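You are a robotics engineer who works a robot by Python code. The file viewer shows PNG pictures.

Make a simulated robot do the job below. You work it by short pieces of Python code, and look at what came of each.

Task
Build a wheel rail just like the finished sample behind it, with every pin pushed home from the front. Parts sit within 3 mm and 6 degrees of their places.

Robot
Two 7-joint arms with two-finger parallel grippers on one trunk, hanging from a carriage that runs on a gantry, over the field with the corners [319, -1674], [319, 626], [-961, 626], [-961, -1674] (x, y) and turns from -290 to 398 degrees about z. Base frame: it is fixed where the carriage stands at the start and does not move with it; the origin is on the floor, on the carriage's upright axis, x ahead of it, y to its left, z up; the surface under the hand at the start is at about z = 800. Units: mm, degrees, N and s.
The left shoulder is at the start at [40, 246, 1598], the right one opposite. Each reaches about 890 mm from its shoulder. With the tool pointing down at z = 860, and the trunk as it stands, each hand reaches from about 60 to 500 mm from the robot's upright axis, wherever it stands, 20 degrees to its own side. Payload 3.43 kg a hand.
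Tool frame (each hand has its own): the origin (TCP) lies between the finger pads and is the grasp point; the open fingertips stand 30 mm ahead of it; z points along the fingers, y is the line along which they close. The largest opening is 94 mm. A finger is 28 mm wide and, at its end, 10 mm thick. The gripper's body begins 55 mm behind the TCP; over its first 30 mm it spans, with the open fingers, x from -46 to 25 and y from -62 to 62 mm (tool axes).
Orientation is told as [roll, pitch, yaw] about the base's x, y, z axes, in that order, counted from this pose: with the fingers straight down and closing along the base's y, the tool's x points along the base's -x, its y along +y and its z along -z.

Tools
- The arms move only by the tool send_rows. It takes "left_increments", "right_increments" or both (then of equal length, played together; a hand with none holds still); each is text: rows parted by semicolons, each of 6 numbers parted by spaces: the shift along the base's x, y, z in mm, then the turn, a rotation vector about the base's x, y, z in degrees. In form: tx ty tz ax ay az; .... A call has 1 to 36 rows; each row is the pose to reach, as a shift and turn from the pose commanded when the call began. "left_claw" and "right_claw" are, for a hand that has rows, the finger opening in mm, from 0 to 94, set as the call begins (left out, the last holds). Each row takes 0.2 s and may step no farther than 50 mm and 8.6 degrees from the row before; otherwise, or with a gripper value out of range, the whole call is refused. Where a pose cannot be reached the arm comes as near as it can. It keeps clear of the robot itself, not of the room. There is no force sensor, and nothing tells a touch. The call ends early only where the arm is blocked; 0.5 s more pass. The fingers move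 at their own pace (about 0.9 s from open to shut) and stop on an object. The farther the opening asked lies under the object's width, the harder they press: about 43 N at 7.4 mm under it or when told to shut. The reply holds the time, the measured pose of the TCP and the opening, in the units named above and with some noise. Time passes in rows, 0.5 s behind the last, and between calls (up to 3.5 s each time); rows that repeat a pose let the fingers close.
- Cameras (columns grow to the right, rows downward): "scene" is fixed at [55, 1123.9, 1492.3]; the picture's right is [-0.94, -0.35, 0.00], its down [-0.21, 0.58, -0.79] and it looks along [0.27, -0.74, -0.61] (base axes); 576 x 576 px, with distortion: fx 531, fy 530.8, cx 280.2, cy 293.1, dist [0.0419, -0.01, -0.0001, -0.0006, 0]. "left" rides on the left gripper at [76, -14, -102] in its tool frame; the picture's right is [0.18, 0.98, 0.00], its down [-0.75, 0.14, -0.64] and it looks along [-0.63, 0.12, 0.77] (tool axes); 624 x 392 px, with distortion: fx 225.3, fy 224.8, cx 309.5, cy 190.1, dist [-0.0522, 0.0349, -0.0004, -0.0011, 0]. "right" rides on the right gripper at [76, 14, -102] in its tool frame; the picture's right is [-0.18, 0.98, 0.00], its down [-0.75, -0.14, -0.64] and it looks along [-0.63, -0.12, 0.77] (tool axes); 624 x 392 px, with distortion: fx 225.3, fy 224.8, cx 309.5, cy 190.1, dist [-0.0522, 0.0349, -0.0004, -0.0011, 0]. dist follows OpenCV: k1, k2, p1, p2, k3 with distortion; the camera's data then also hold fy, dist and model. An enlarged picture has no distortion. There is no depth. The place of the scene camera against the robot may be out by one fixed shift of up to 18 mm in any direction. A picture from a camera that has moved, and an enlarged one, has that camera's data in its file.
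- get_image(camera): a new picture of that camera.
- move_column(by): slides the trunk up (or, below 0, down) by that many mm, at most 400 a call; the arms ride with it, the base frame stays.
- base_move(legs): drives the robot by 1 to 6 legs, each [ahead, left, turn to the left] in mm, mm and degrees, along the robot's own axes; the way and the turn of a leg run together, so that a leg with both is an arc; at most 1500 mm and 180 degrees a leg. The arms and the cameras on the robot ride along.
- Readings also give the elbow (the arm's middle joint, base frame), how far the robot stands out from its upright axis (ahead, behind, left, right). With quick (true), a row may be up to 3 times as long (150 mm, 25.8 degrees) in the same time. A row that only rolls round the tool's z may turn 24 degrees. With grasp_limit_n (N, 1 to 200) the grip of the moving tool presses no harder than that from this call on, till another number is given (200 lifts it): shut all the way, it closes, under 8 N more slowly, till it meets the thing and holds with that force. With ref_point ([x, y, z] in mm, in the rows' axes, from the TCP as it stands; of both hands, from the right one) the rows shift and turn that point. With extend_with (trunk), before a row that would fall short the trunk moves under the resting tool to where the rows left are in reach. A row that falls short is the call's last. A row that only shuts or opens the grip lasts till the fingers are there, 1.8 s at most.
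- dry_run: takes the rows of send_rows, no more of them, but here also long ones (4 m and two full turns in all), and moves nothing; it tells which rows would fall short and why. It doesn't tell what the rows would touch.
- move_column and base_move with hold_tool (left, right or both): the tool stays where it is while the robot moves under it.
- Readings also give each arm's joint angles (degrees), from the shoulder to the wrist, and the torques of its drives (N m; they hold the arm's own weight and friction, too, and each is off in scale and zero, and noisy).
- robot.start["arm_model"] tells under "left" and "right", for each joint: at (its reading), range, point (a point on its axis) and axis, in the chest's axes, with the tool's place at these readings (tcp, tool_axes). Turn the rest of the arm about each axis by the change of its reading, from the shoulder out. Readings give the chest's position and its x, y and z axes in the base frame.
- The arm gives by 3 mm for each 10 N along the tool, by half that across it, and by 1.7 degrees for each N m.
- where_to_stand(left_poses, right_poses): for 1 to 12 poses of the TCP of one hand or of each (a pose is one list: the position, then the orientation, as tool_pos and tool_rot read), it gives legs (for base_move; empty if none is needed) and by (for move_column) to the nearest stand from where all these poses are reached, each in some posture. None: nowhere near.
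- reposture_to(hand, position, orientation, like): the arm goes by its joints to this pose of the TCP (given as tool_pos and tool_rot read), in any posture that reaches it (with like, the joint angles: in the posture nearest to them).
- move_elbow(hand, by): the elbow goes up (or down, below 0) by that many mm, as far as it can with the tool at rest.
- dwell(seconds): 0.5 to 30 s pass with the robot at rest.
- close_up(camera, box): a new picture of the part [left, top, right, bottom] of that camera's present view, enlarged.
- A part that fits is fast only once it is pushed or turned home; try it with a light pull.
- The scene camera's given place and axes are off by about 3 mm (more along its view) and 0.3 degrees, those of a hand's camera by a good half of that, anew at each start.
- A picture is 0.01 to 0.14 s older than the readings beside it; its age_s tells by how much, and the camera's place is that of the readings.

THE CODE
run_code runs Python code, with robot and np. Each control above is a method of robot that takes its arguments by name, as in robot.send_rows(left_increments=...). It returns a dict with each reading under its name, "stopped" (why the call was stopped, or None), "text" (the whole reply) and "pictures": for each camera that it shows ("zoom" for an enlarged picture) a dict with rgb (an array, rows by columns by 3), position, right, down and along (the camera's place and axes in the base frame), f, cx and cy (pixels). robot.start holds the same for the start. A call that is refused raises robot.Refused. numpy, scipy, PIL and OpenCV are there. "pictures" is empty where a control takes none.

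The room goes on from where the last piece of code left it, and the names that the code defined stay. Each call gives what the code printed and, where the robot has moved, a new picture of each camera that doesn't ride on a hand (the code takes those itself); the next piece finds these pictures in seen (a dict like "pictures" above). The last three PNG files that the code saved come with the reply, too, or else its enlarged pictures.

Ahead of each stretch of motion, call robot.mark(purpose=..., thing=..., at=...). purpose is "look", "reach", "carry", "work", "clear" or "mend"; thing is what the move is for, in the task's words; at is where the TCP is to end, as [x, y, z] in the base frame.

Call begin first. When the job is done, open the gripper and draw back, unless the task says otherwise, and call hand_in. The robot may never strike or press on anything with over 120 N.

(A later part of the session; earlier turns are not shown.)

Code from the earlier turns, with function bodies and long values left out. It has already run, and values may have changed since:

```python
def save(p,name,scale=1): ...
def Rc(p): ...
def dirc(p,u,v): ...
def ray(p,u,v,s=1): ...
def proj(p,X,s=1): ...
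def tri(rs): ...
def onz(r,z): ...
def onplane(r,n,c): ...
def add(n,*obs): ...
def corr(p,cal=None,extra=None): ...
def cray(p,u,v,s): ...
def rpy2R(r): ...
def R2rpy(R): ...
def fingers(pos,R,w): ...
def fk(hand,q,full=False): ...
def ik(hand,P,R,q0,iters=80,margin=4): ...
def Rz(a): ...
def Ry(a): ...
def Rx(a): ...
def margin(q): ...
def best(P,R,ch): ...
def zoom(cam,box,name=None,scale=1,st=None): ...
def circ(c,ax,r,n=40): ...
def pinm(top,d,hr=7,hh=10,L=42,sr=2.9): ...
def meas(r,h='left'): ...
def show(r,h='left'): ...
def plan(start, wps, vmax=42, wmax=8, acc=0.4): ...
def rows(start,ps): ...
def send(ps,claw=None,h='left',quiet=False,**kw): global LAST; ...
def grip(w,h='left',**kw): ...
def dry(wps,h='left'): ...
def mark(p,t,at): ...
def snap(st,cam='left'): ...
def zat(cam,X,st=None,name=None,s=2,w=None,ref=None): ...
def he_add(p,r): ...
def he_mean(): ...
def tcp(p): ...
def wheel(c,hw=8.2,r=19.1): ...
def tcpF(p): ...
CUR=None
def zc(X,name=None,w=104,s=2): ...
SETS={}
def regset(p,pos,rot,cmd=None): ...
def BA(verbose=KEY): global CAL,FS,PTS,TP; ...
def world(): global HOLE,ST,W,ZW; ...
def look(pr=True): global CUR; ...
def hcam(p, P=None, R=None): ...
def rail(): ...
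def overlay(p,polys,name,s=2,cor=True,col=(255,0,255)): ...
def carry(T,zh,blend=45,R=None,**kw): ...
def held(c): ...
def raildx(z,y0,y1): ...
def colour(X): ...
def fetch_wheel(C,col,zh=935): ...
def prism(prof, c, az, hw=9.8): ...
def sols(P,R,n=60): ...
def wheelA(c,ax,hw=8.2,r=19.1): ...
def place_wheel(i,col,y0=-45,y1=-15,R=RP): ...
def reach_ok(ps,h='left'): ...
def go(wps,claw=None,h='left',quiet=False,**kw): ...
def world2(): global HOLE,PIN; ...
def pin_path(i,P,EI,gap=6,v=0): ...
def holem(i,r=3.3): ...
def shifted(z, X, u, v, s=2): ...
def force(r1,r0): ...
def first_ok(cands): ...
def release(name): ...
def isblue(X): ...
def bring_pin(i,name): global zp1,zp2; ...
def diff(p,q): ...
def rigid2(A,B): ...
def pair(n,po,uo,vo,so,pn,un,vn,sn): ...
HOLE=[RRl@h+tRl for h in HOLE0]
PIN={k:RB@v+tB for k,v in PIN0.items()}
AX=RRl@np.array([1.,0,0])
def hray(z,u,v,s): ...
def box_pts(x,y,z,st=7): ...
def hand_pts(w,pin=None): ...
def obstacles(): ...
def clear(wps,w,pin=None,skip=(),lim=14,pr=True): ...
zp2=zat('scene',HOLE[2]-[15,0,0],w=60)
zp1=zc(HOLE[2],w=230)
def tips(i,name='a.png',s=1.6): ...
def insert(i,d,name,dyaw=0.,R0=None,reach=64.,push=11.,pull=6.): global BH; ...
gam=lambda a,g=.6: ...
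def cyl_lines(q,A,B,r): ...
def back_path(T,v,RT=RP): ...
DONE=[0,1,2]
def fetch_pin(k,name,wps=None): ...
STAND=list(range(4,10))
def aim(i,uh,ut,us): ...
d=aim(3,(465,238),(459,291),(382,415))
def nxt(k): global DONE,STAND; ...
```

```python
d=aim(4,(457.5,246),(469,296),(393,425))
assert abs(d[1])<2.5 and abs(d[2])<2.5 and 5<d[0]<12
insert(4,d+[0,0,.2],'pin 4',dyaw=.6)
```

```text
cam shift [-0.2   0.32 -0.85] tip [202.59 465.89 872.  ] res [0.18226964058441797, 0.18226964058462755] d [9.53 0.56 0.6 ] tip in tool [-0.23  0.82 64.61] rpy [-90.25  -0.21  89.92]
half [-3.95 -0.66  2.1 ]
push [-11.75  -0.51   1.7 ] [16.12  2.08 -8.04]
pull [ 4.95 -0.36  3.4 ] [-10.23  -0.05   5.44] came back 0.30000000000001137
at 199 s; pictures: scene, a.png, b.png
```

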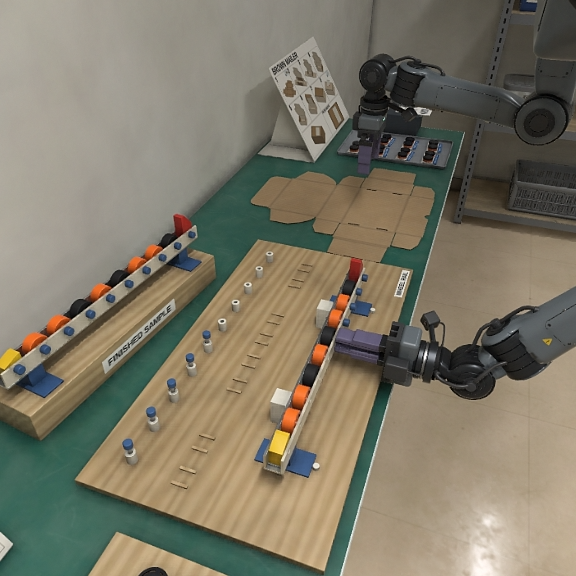

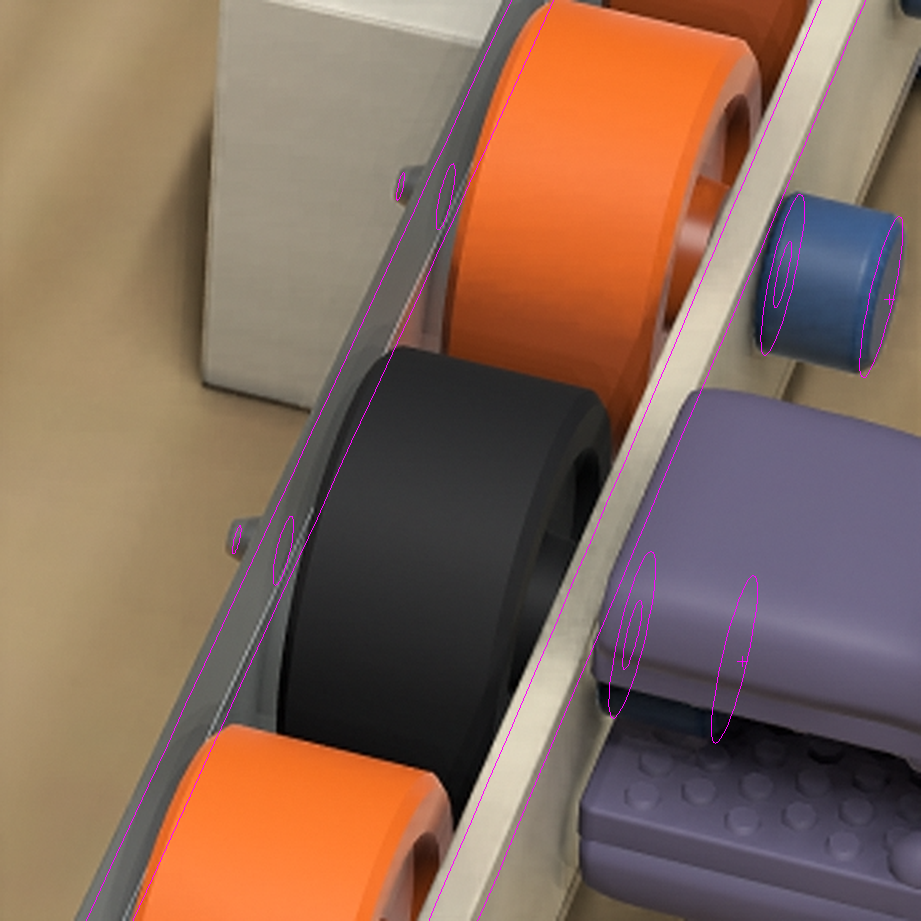

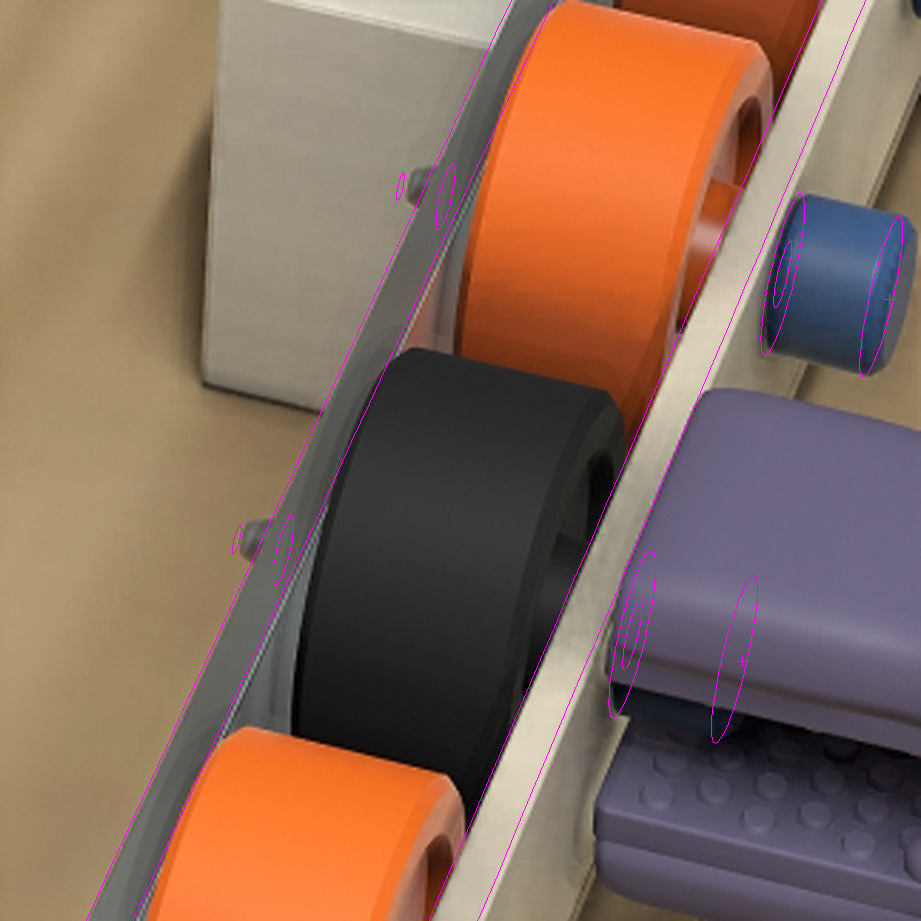

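```python
nxt(5)
```

```text
L50 TCP [435.89 514.56 878.83] rpy [-0.22  0.33 90.04] minus cmd [-0.12  0.51  2.63] [-0.33 -0.22  0.04] w 26.3
head colour [56.98 68.15 86.3 ]
w 12.5
t=209.6 left P=[139.5 513.  872.9] rot=[-89.8, -0.2, 90.2] w=12.5 q=[-42.6, 10.2, -0.5, 77.6, 12.3, 53.8, 107.0] chest=[-71.1, 173.2, 1449.9] stopped=None | err=[-0.04 -1.44  2.4 ] [0.2 0.2 0.2]
L51 TCP [138.36 513.62 873.35] rpy [-89.87  -0.25  90.21] minus cmd [-1.18 -0.82  2.85] [0.25 0.13 0.21] w 12.5
at 210 s; pictures: scene, c.png, a.png, b.png
```

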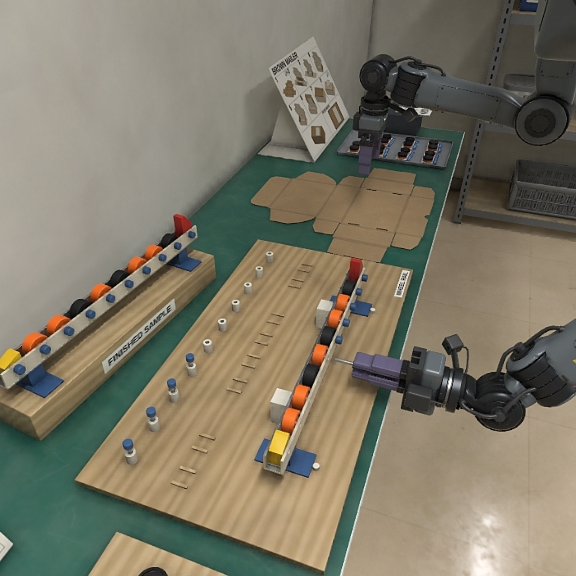

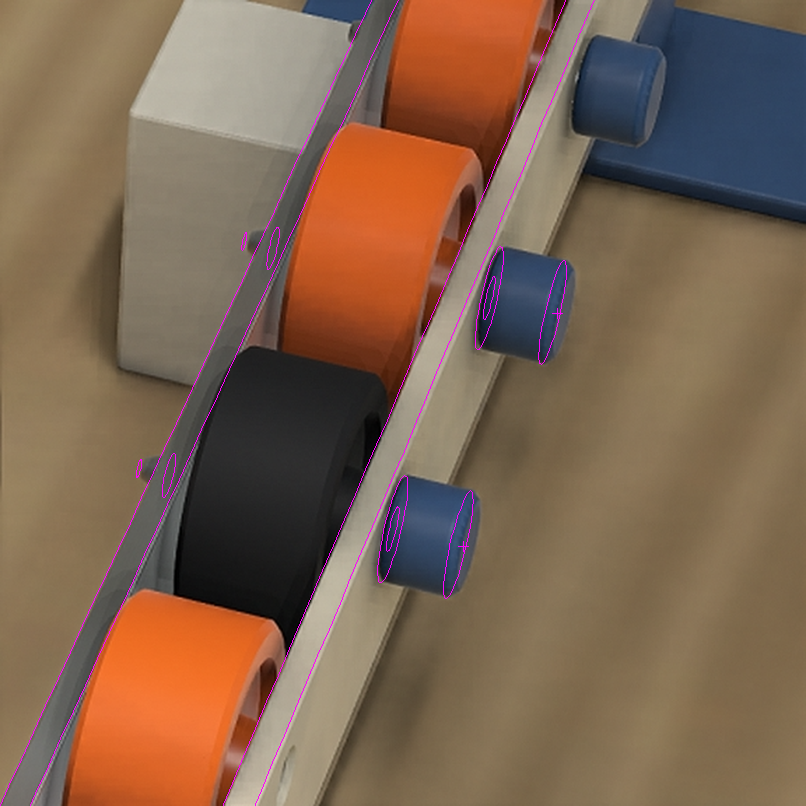

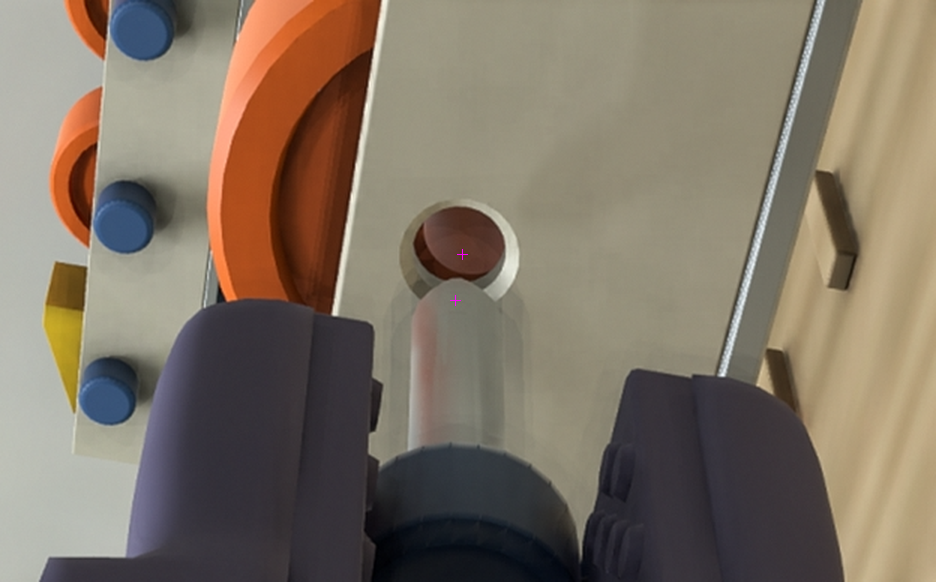

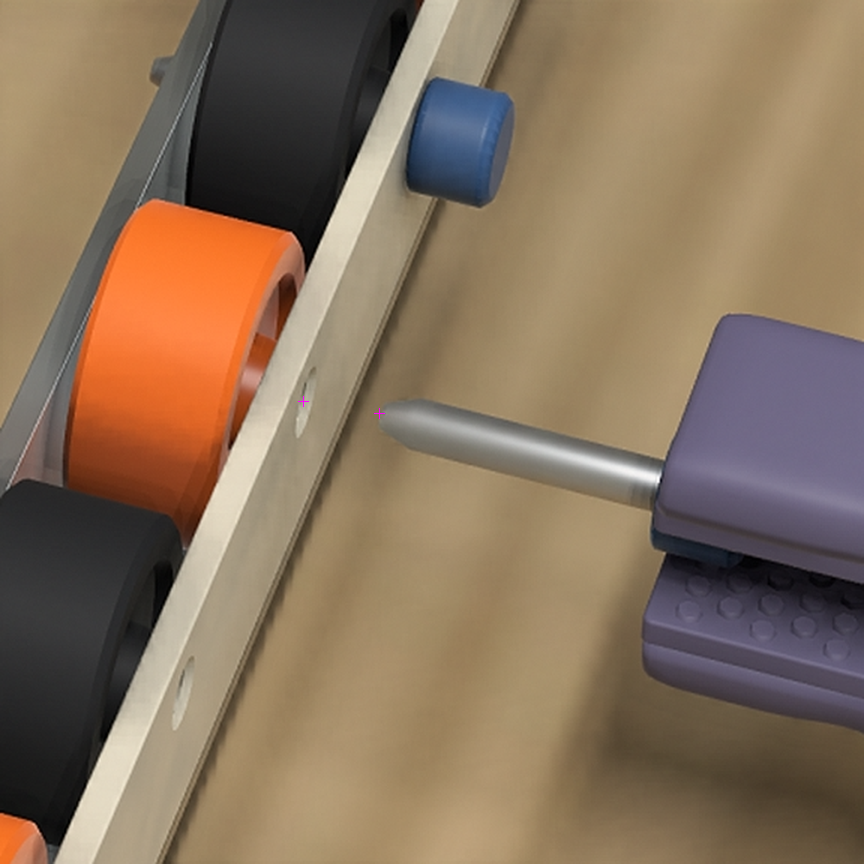

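```python
d=aim(5,(459.5,255.5),(459,301),(382,417))
assert abs(d[1])<2.5 and abs(d[2])<2.5 and 5<d[0]<12
insert(5,d+[0,0,.2],'pin 5',dyaw=.5)
```

```text
cam shift [-0.1   0.18 -0.25] tip [202.56 513.92 872.78] res [0.05474603600132465, 0.05474603600135681] d [ 9.18  0.53 -0.19] tip in tool [ 0.13  0.17 64.3 ] rpy [-89.87  -0.25  90.21]
half [-2.33  0.46  2.59]
push [-11.53  -0.49   1.69] [16.2   1.65 -7.81]
pull [ 2.97 -1.24  2.39] [-6.61  0.47  2.25] came back 2.5
at 213 s; pictures: scene, a.png, b.png
```

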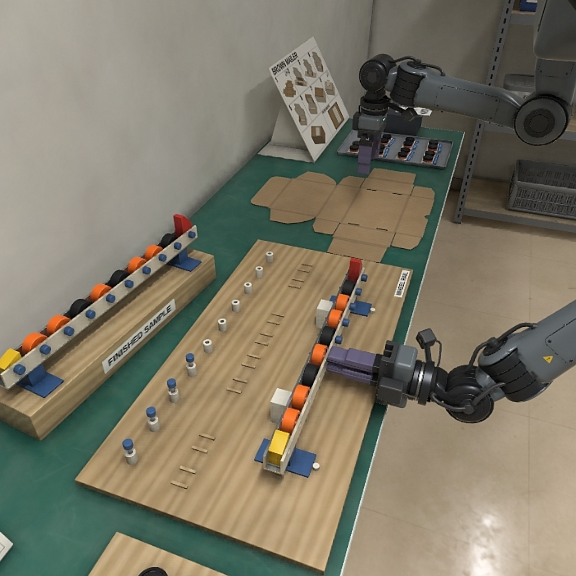

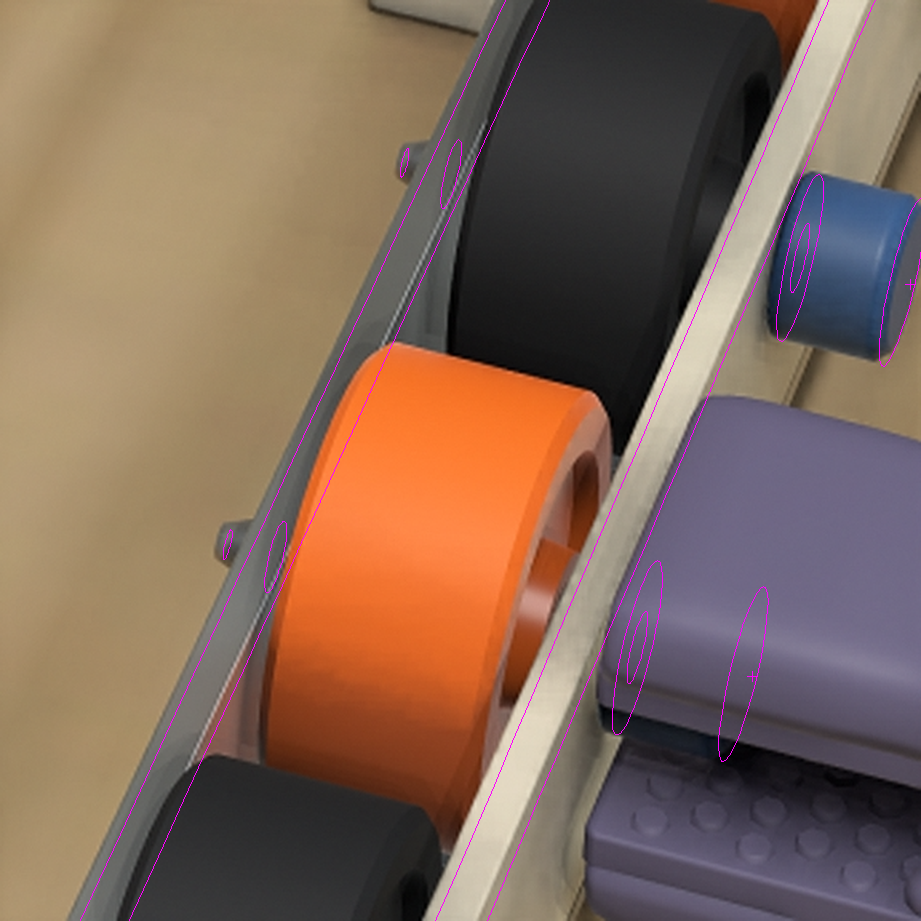

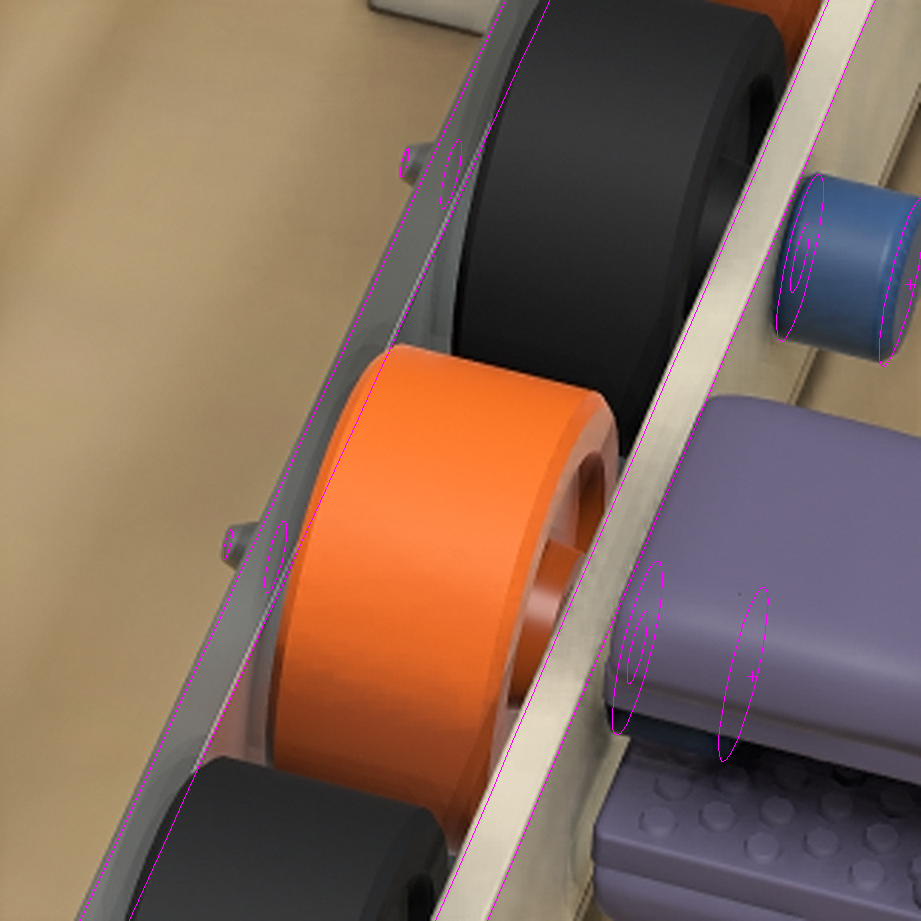

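```python
z=zat('scene',PIN[8]-[0,0,10],w=100); overlay(z,sum([pinm(PIN[j],[0,0,-1])[:2] for j in range(6,10)],[]),'a.png',1.6)
z=zat('scene',HOLE[8]+[10,10,0],w=100); overlay(z,rail()+[[HOLE[j]] for j in range(6,10)],'b.png',1.6)
```

```text
at 213 s; pictures: a.png, b.png
```

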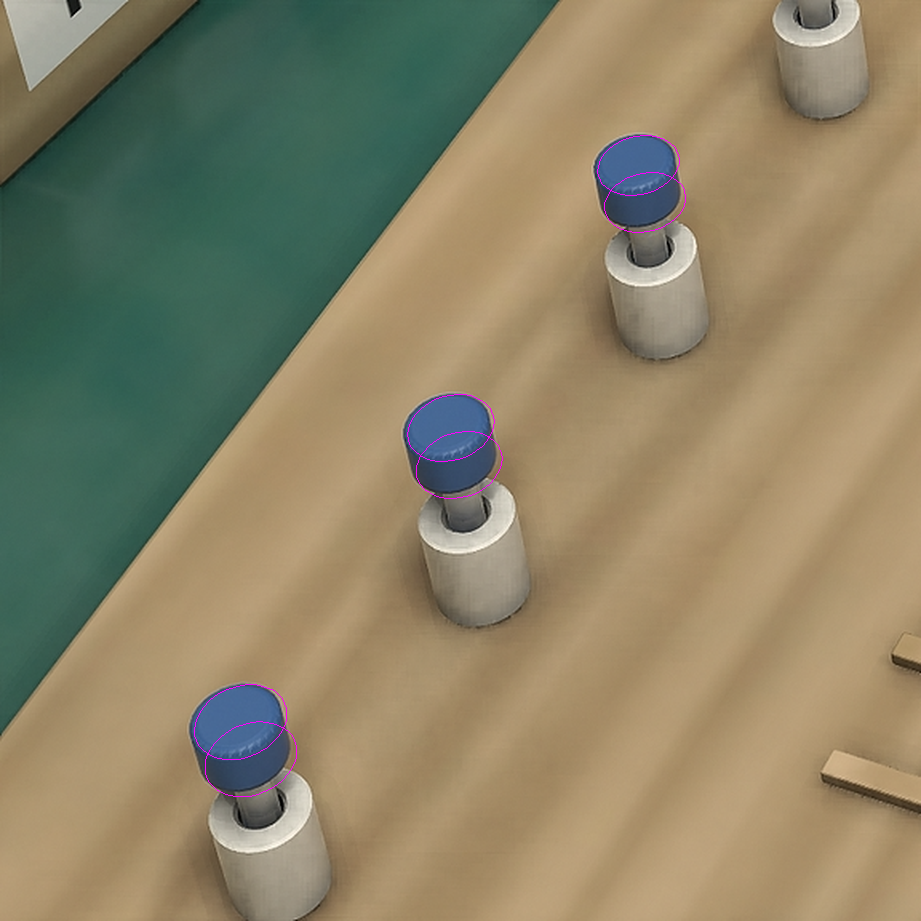

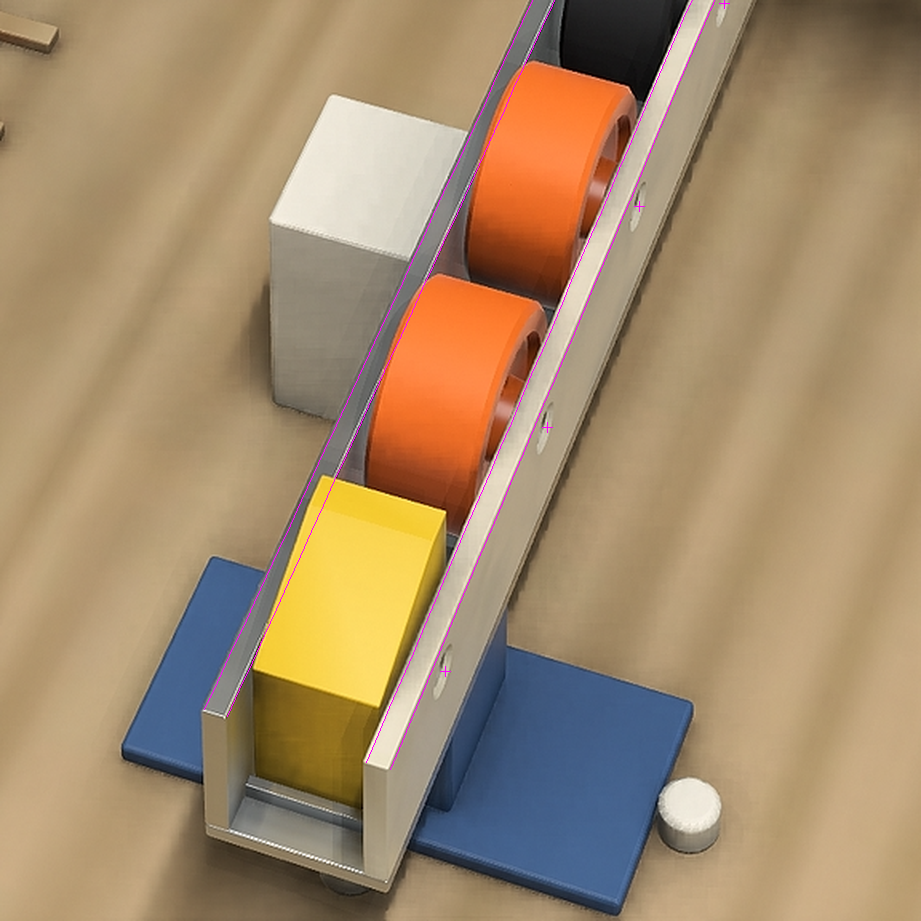

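```python
HOLE=np.array(HOLE); HOLE[4:,0]+=np.array([.4,.6,.8,.9,1.,1.])
for k in range(6,10): PIN[k]=PIN[k]+[.4,0,0]
nxt(6)
```

```text
L52 TCP [436.24 575.06 878.77] rpy [-0.19 -0.01 90.07] minus cmd [ 0.25 -1.    2.57] [ 0.01 -0.19  0.07] w 26.3
head colour [62.18 74.11 93.1 ]
w 12.5
t=223.6 left P=[140.6 562.6 875. ] rot=[-90.2, -0.1, 90.1] w=12.5 q=[-40.1, 7.2, 16.2, 74.1, -14.0, 55.4, 94.2] chest=[-71.8, 173.3, 1450.7] stopped=None | err=[0.64 0.16 4.5 ] [ 0.1 -0.2  0.1]
L53 TCP [139.48 562.84 874.63] rpy [-90.15  -0.12  90.12] minus cmd [-0.48  0.4   4.14] [ 0.12 -0.15  0.12] w 12.5
at 224 s; pictures: scene, c.png, a.png, b.png
```

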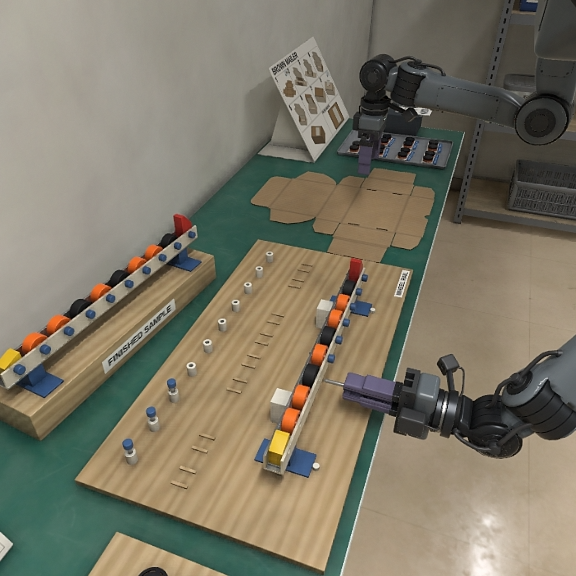

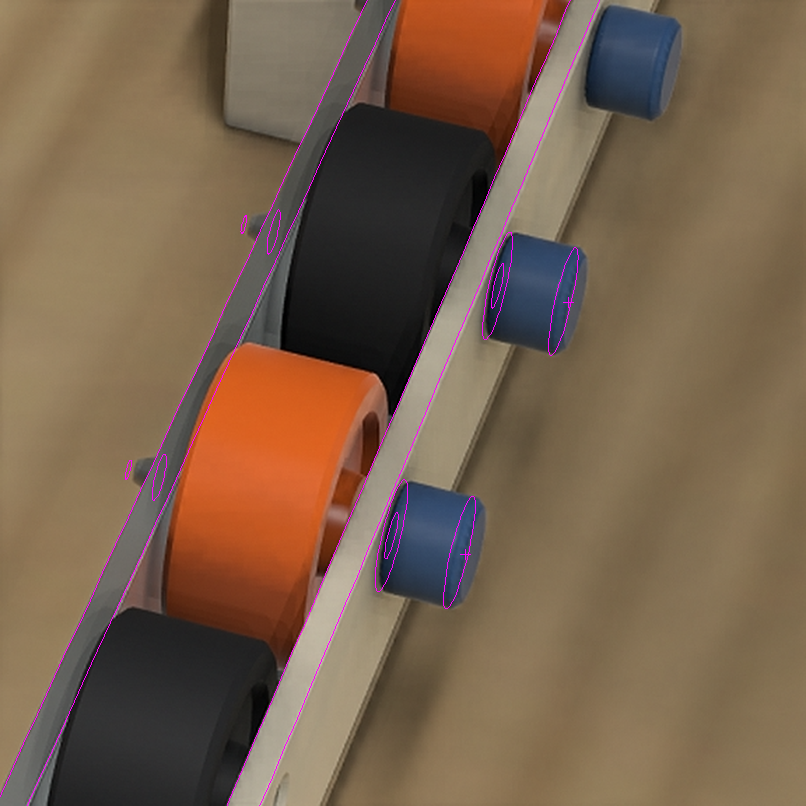

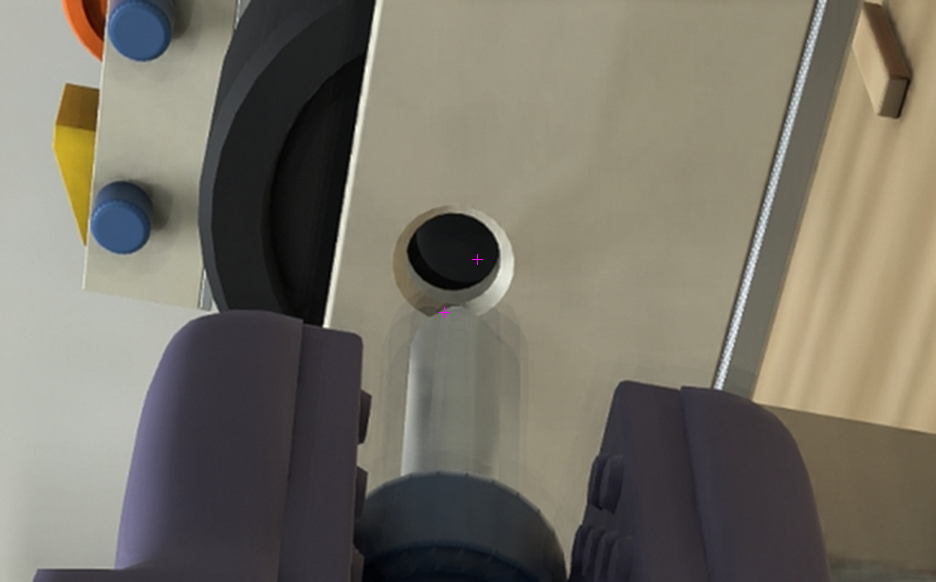

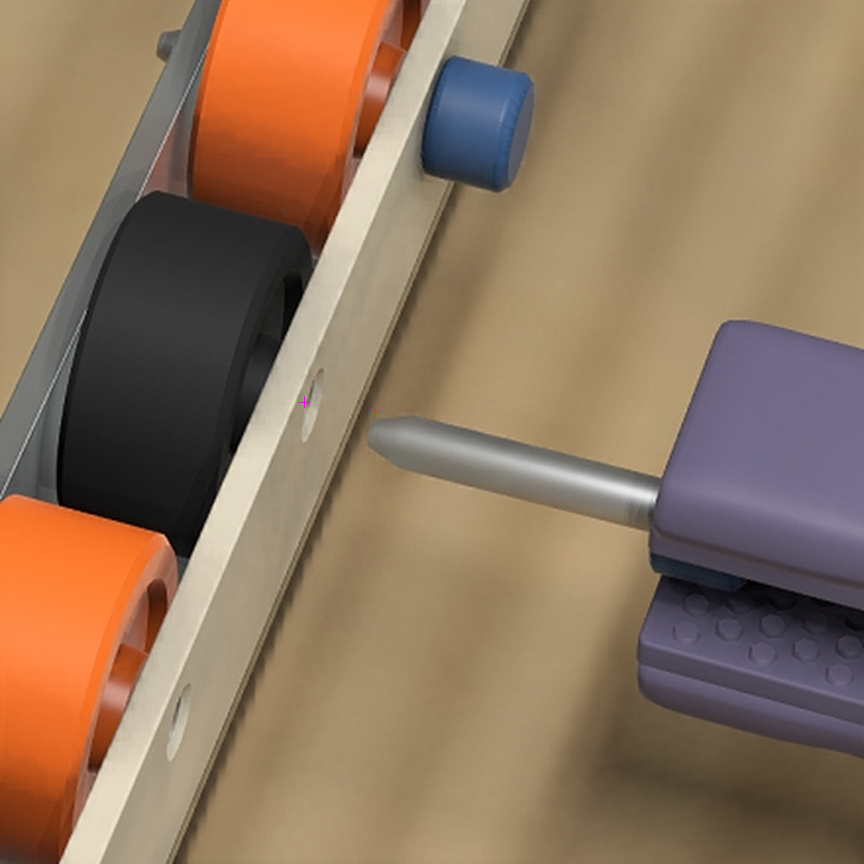

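```python
d=aim(6,(453,262),(459,329),(371,436))
```

```text
cam shift [-0.07 -0.16 -1.67] tip [204.05 563.92 871.89] res [0.048412913479563204, 0.04841291347960688] d [ 8.12 -1.47  0.71] tip in tool [-1.09  1.24 64.63] rpy [-90.15  -0.12  90.12]
at 224 s; pictures: none, as the robot has not moved
```

```python
insert(6,d+[0,0,.1],'pin 6',dyaw=.1,pull=6.5)
```

```text
half [-2.78 -0.28  2.19]
push [-10.88  -0.13   2.59] [11.48  0.57 -1.46]
pull [4.22 0.52 3.59] [-10.43  -1.35   6.18] came back 2.4000000000000057
at 227 s; pictures: scene, a.png, b.png
```

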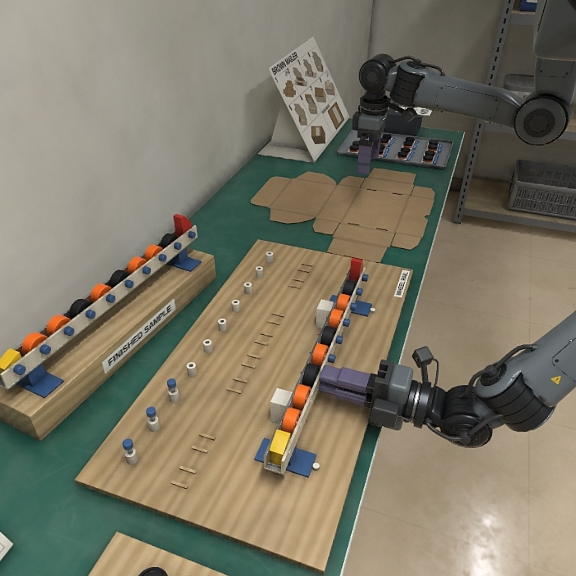

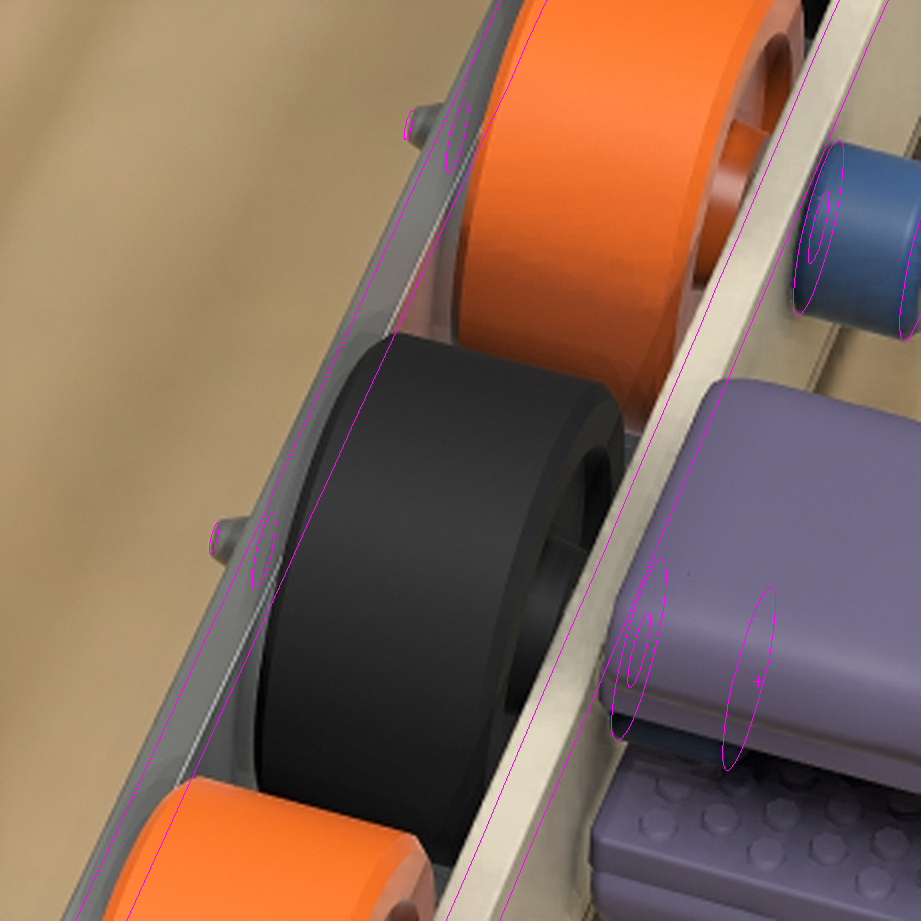

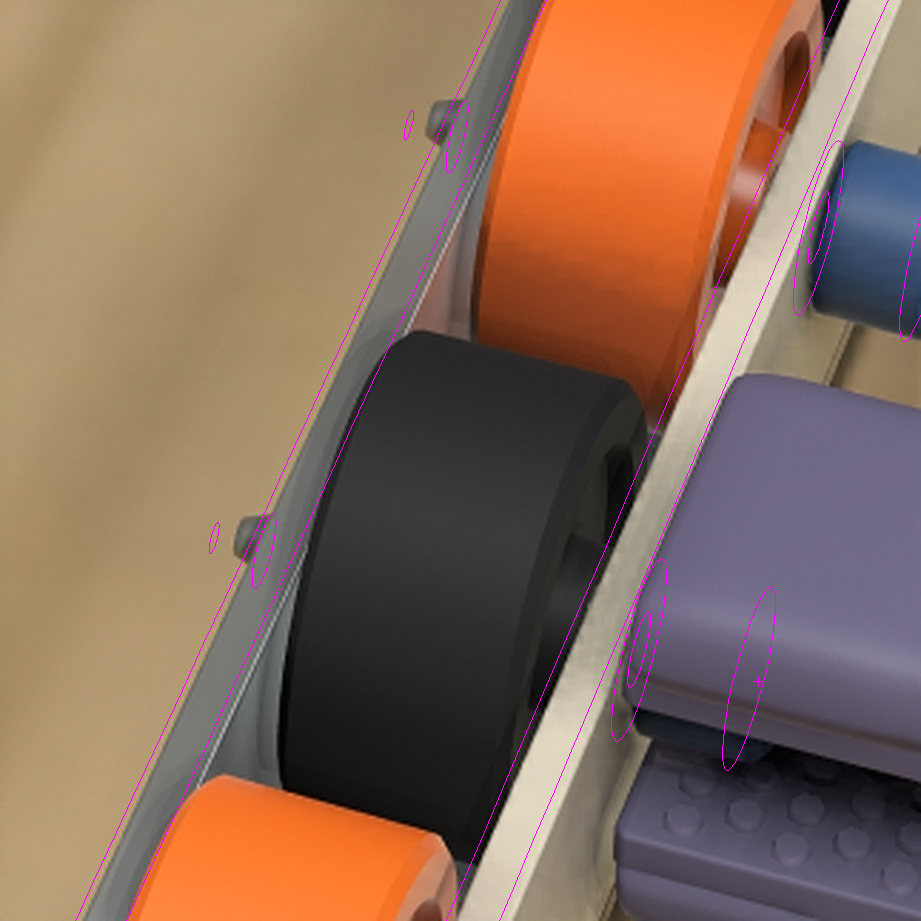

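```python
nxt(7)
```

```text
L54 TCP [434.44 638.36 877.87] rpy [ 0.01  0.15 90.04] minus cmd [-1.13  0.29  1.67] [-0.15  0.01  0.04] w 26.4
head colour [61.59 74.   93.65]
w 12.6
t=238.0 left P=[138.8 609.6 872.5] rot=[-89.8, -0.2, 89.9] w=12.6 q=[-38.5, 11.2, 19.0, 70.0, -15.4, 57.0, 97.2] chest=[-71.5, 174.5, 1449.5] stopped=None | err=[-0.88 -0.84  2.  ] [ 0.2  0.2 -0.1]
L55 TCP [138.18 610.09 873.1 ] rpy [-89.83  -0.22  89.96] minus cmd [-1.5  -0.35  2.6 ] [ 0.22  0.17 -0.04] w 12.6
at 238 s; pictures: scene, c.png, a.png, b.png
```

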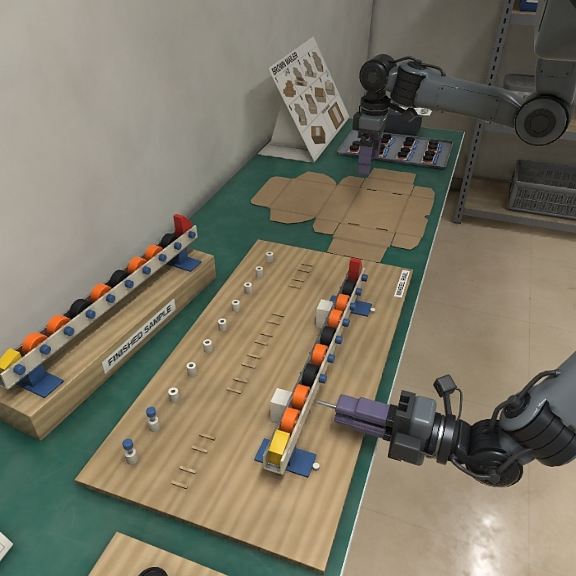

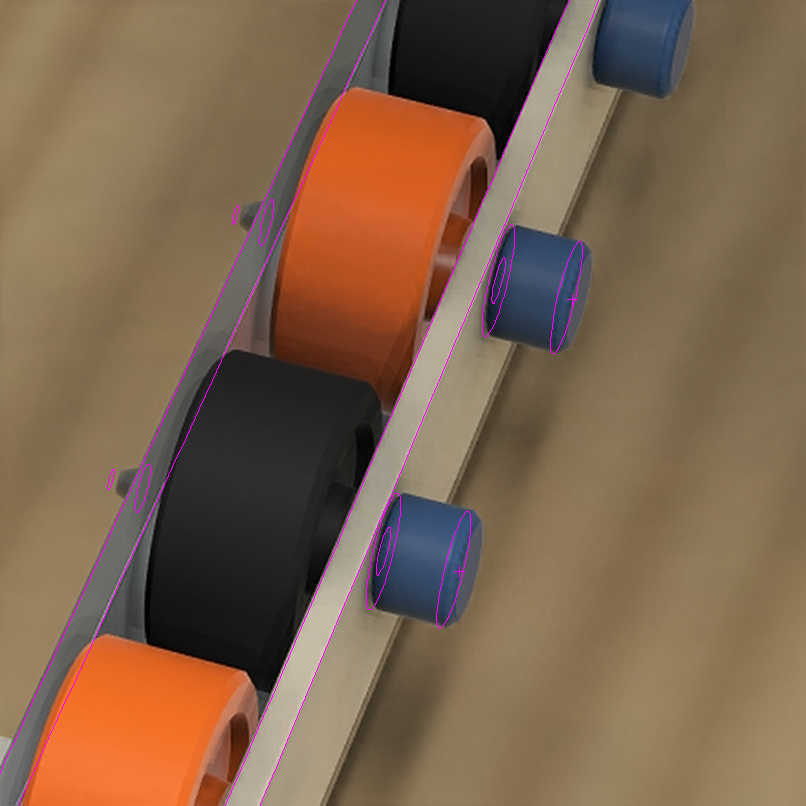

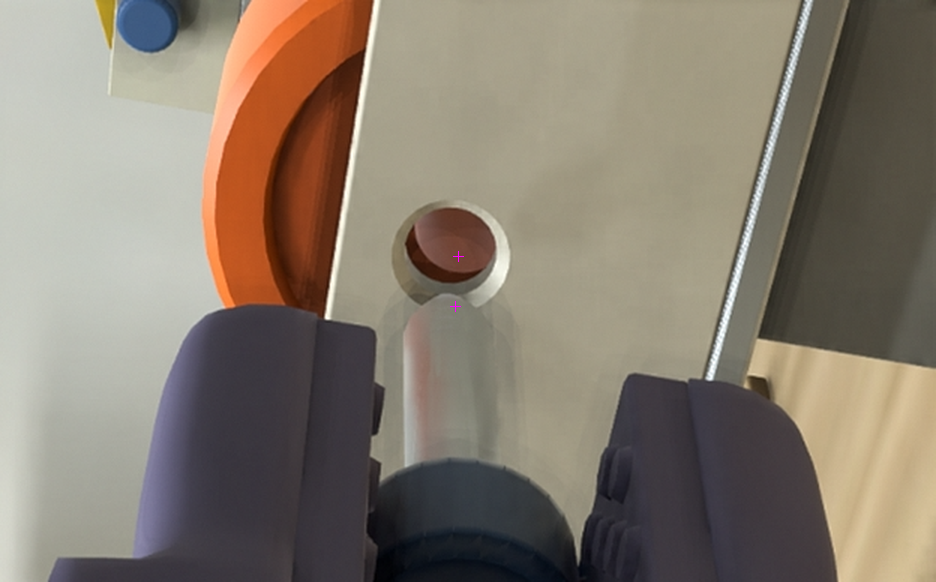

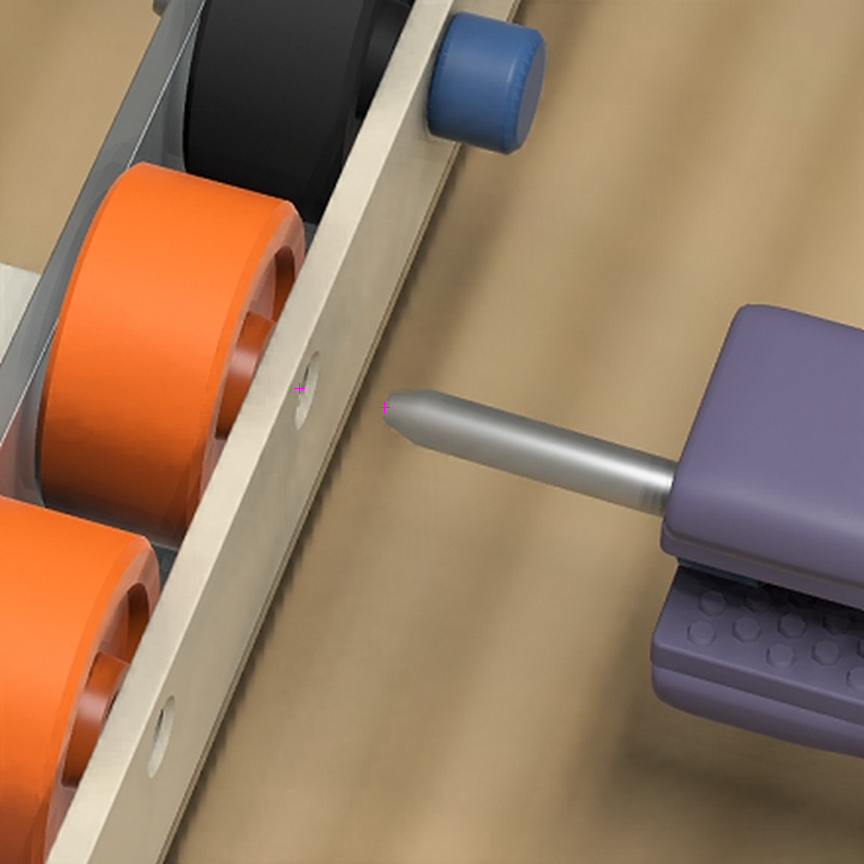

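```python
d=aim(7,(450.5,256),(451,316),(388,409))
z=zat('scene',held([0,0,28]),w=30); overlay(z,[[held([0,0,30])]],'a.png',1.2)
```

```text
cam shift [-0.14  0.21 -0.64] tip [202.15 610.52 872.77] res [0.39643232072040857, 0.39643232072073603] d [ 9.73 -0.08 -0.18] tip in tool [-0.26 -0.49 64.11] rpy [-89.83  -0.22  89.96]
at 238 s; pictures: a.png
```

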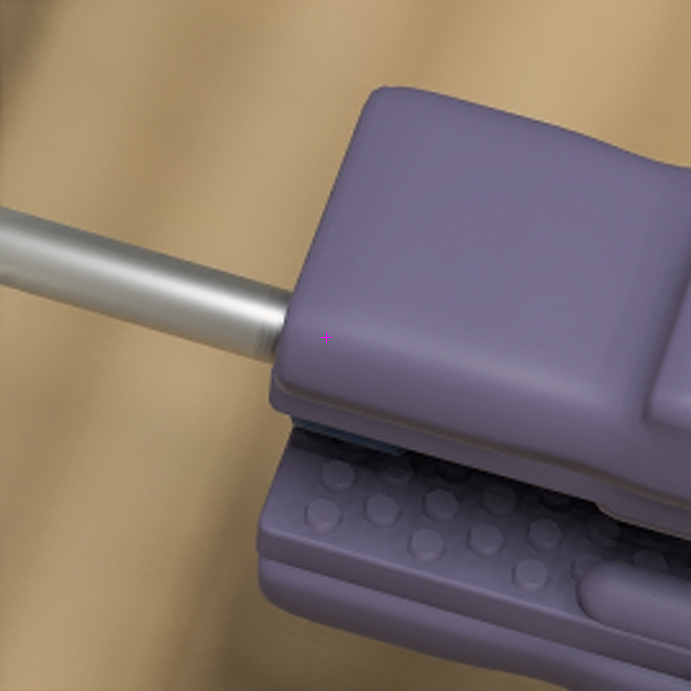

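```python
insert(7,d+[0,0,.1],'pin 7',dyaw=.5,push=11,pull=6)
```

```text
half [-3.02 -1.43  2.38]
push [-12.72  -0.98   0.68] [14.34  2.01 -4.19]
pull [ 3.98 -0.53  2.98] [-8.33 -0.7   4.13] came back 0.30000000000001137
at 243 s; pictures: scene, a.png, b.png
```

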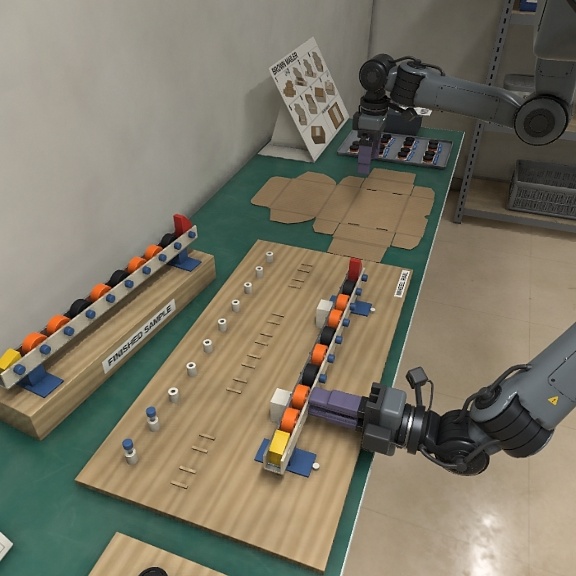

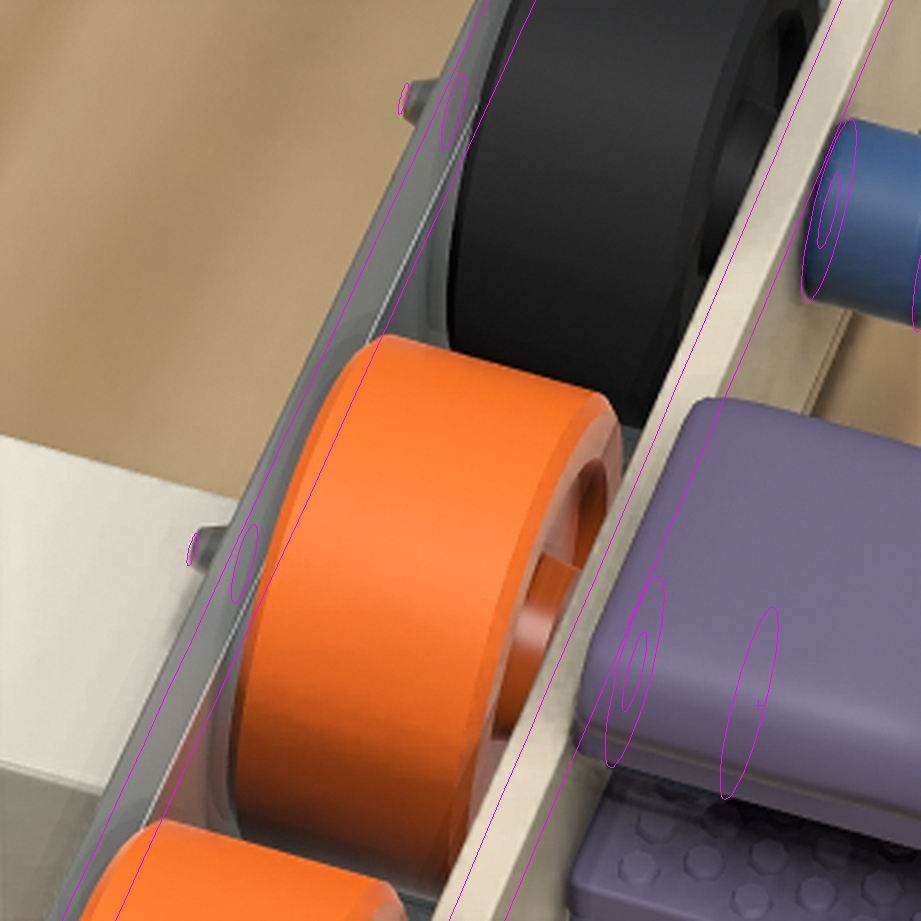

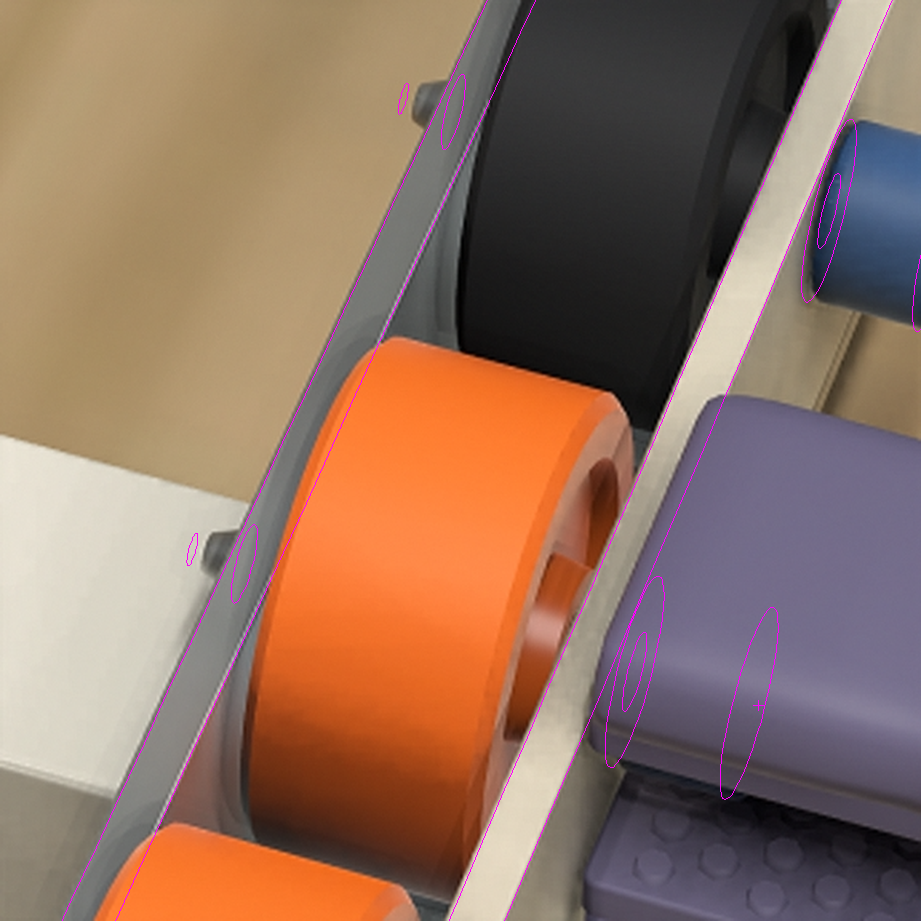

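```python
nxt(8)
```

```text
L56 TCP [434.01 699.89 878.83] rpy [-0.12  0.05 90.18] minus cmd [-1.15 -0.19  2.63] [-0.05 -0.12  0.18] w 26.3
head colour [62.58 75.13 95.04]
w 12.3
t=253.6 left P=[138.8 658.6 873.9] rot=[-90.1, 0.0, 90.0] w=12.3 q=[-36.3, 16.1, 19.7, 64.2, -14.2, 60.3, 102.0] chest=[-71.5, 173.3, 1450.4] stopped=None | err=[-0.6   0.16  3.4 ] [-0.  -0.1 -0. ]
L57 TCP [137.93 659.01 874.16] rpy [-90.12  -0.03  89.92] minus cmd [-1.47  0.57  3.66] [ 0.03 -0.12 -0.08] w 12.3
at 254 s; pictures: scene, c.png, a.png, b.png
```

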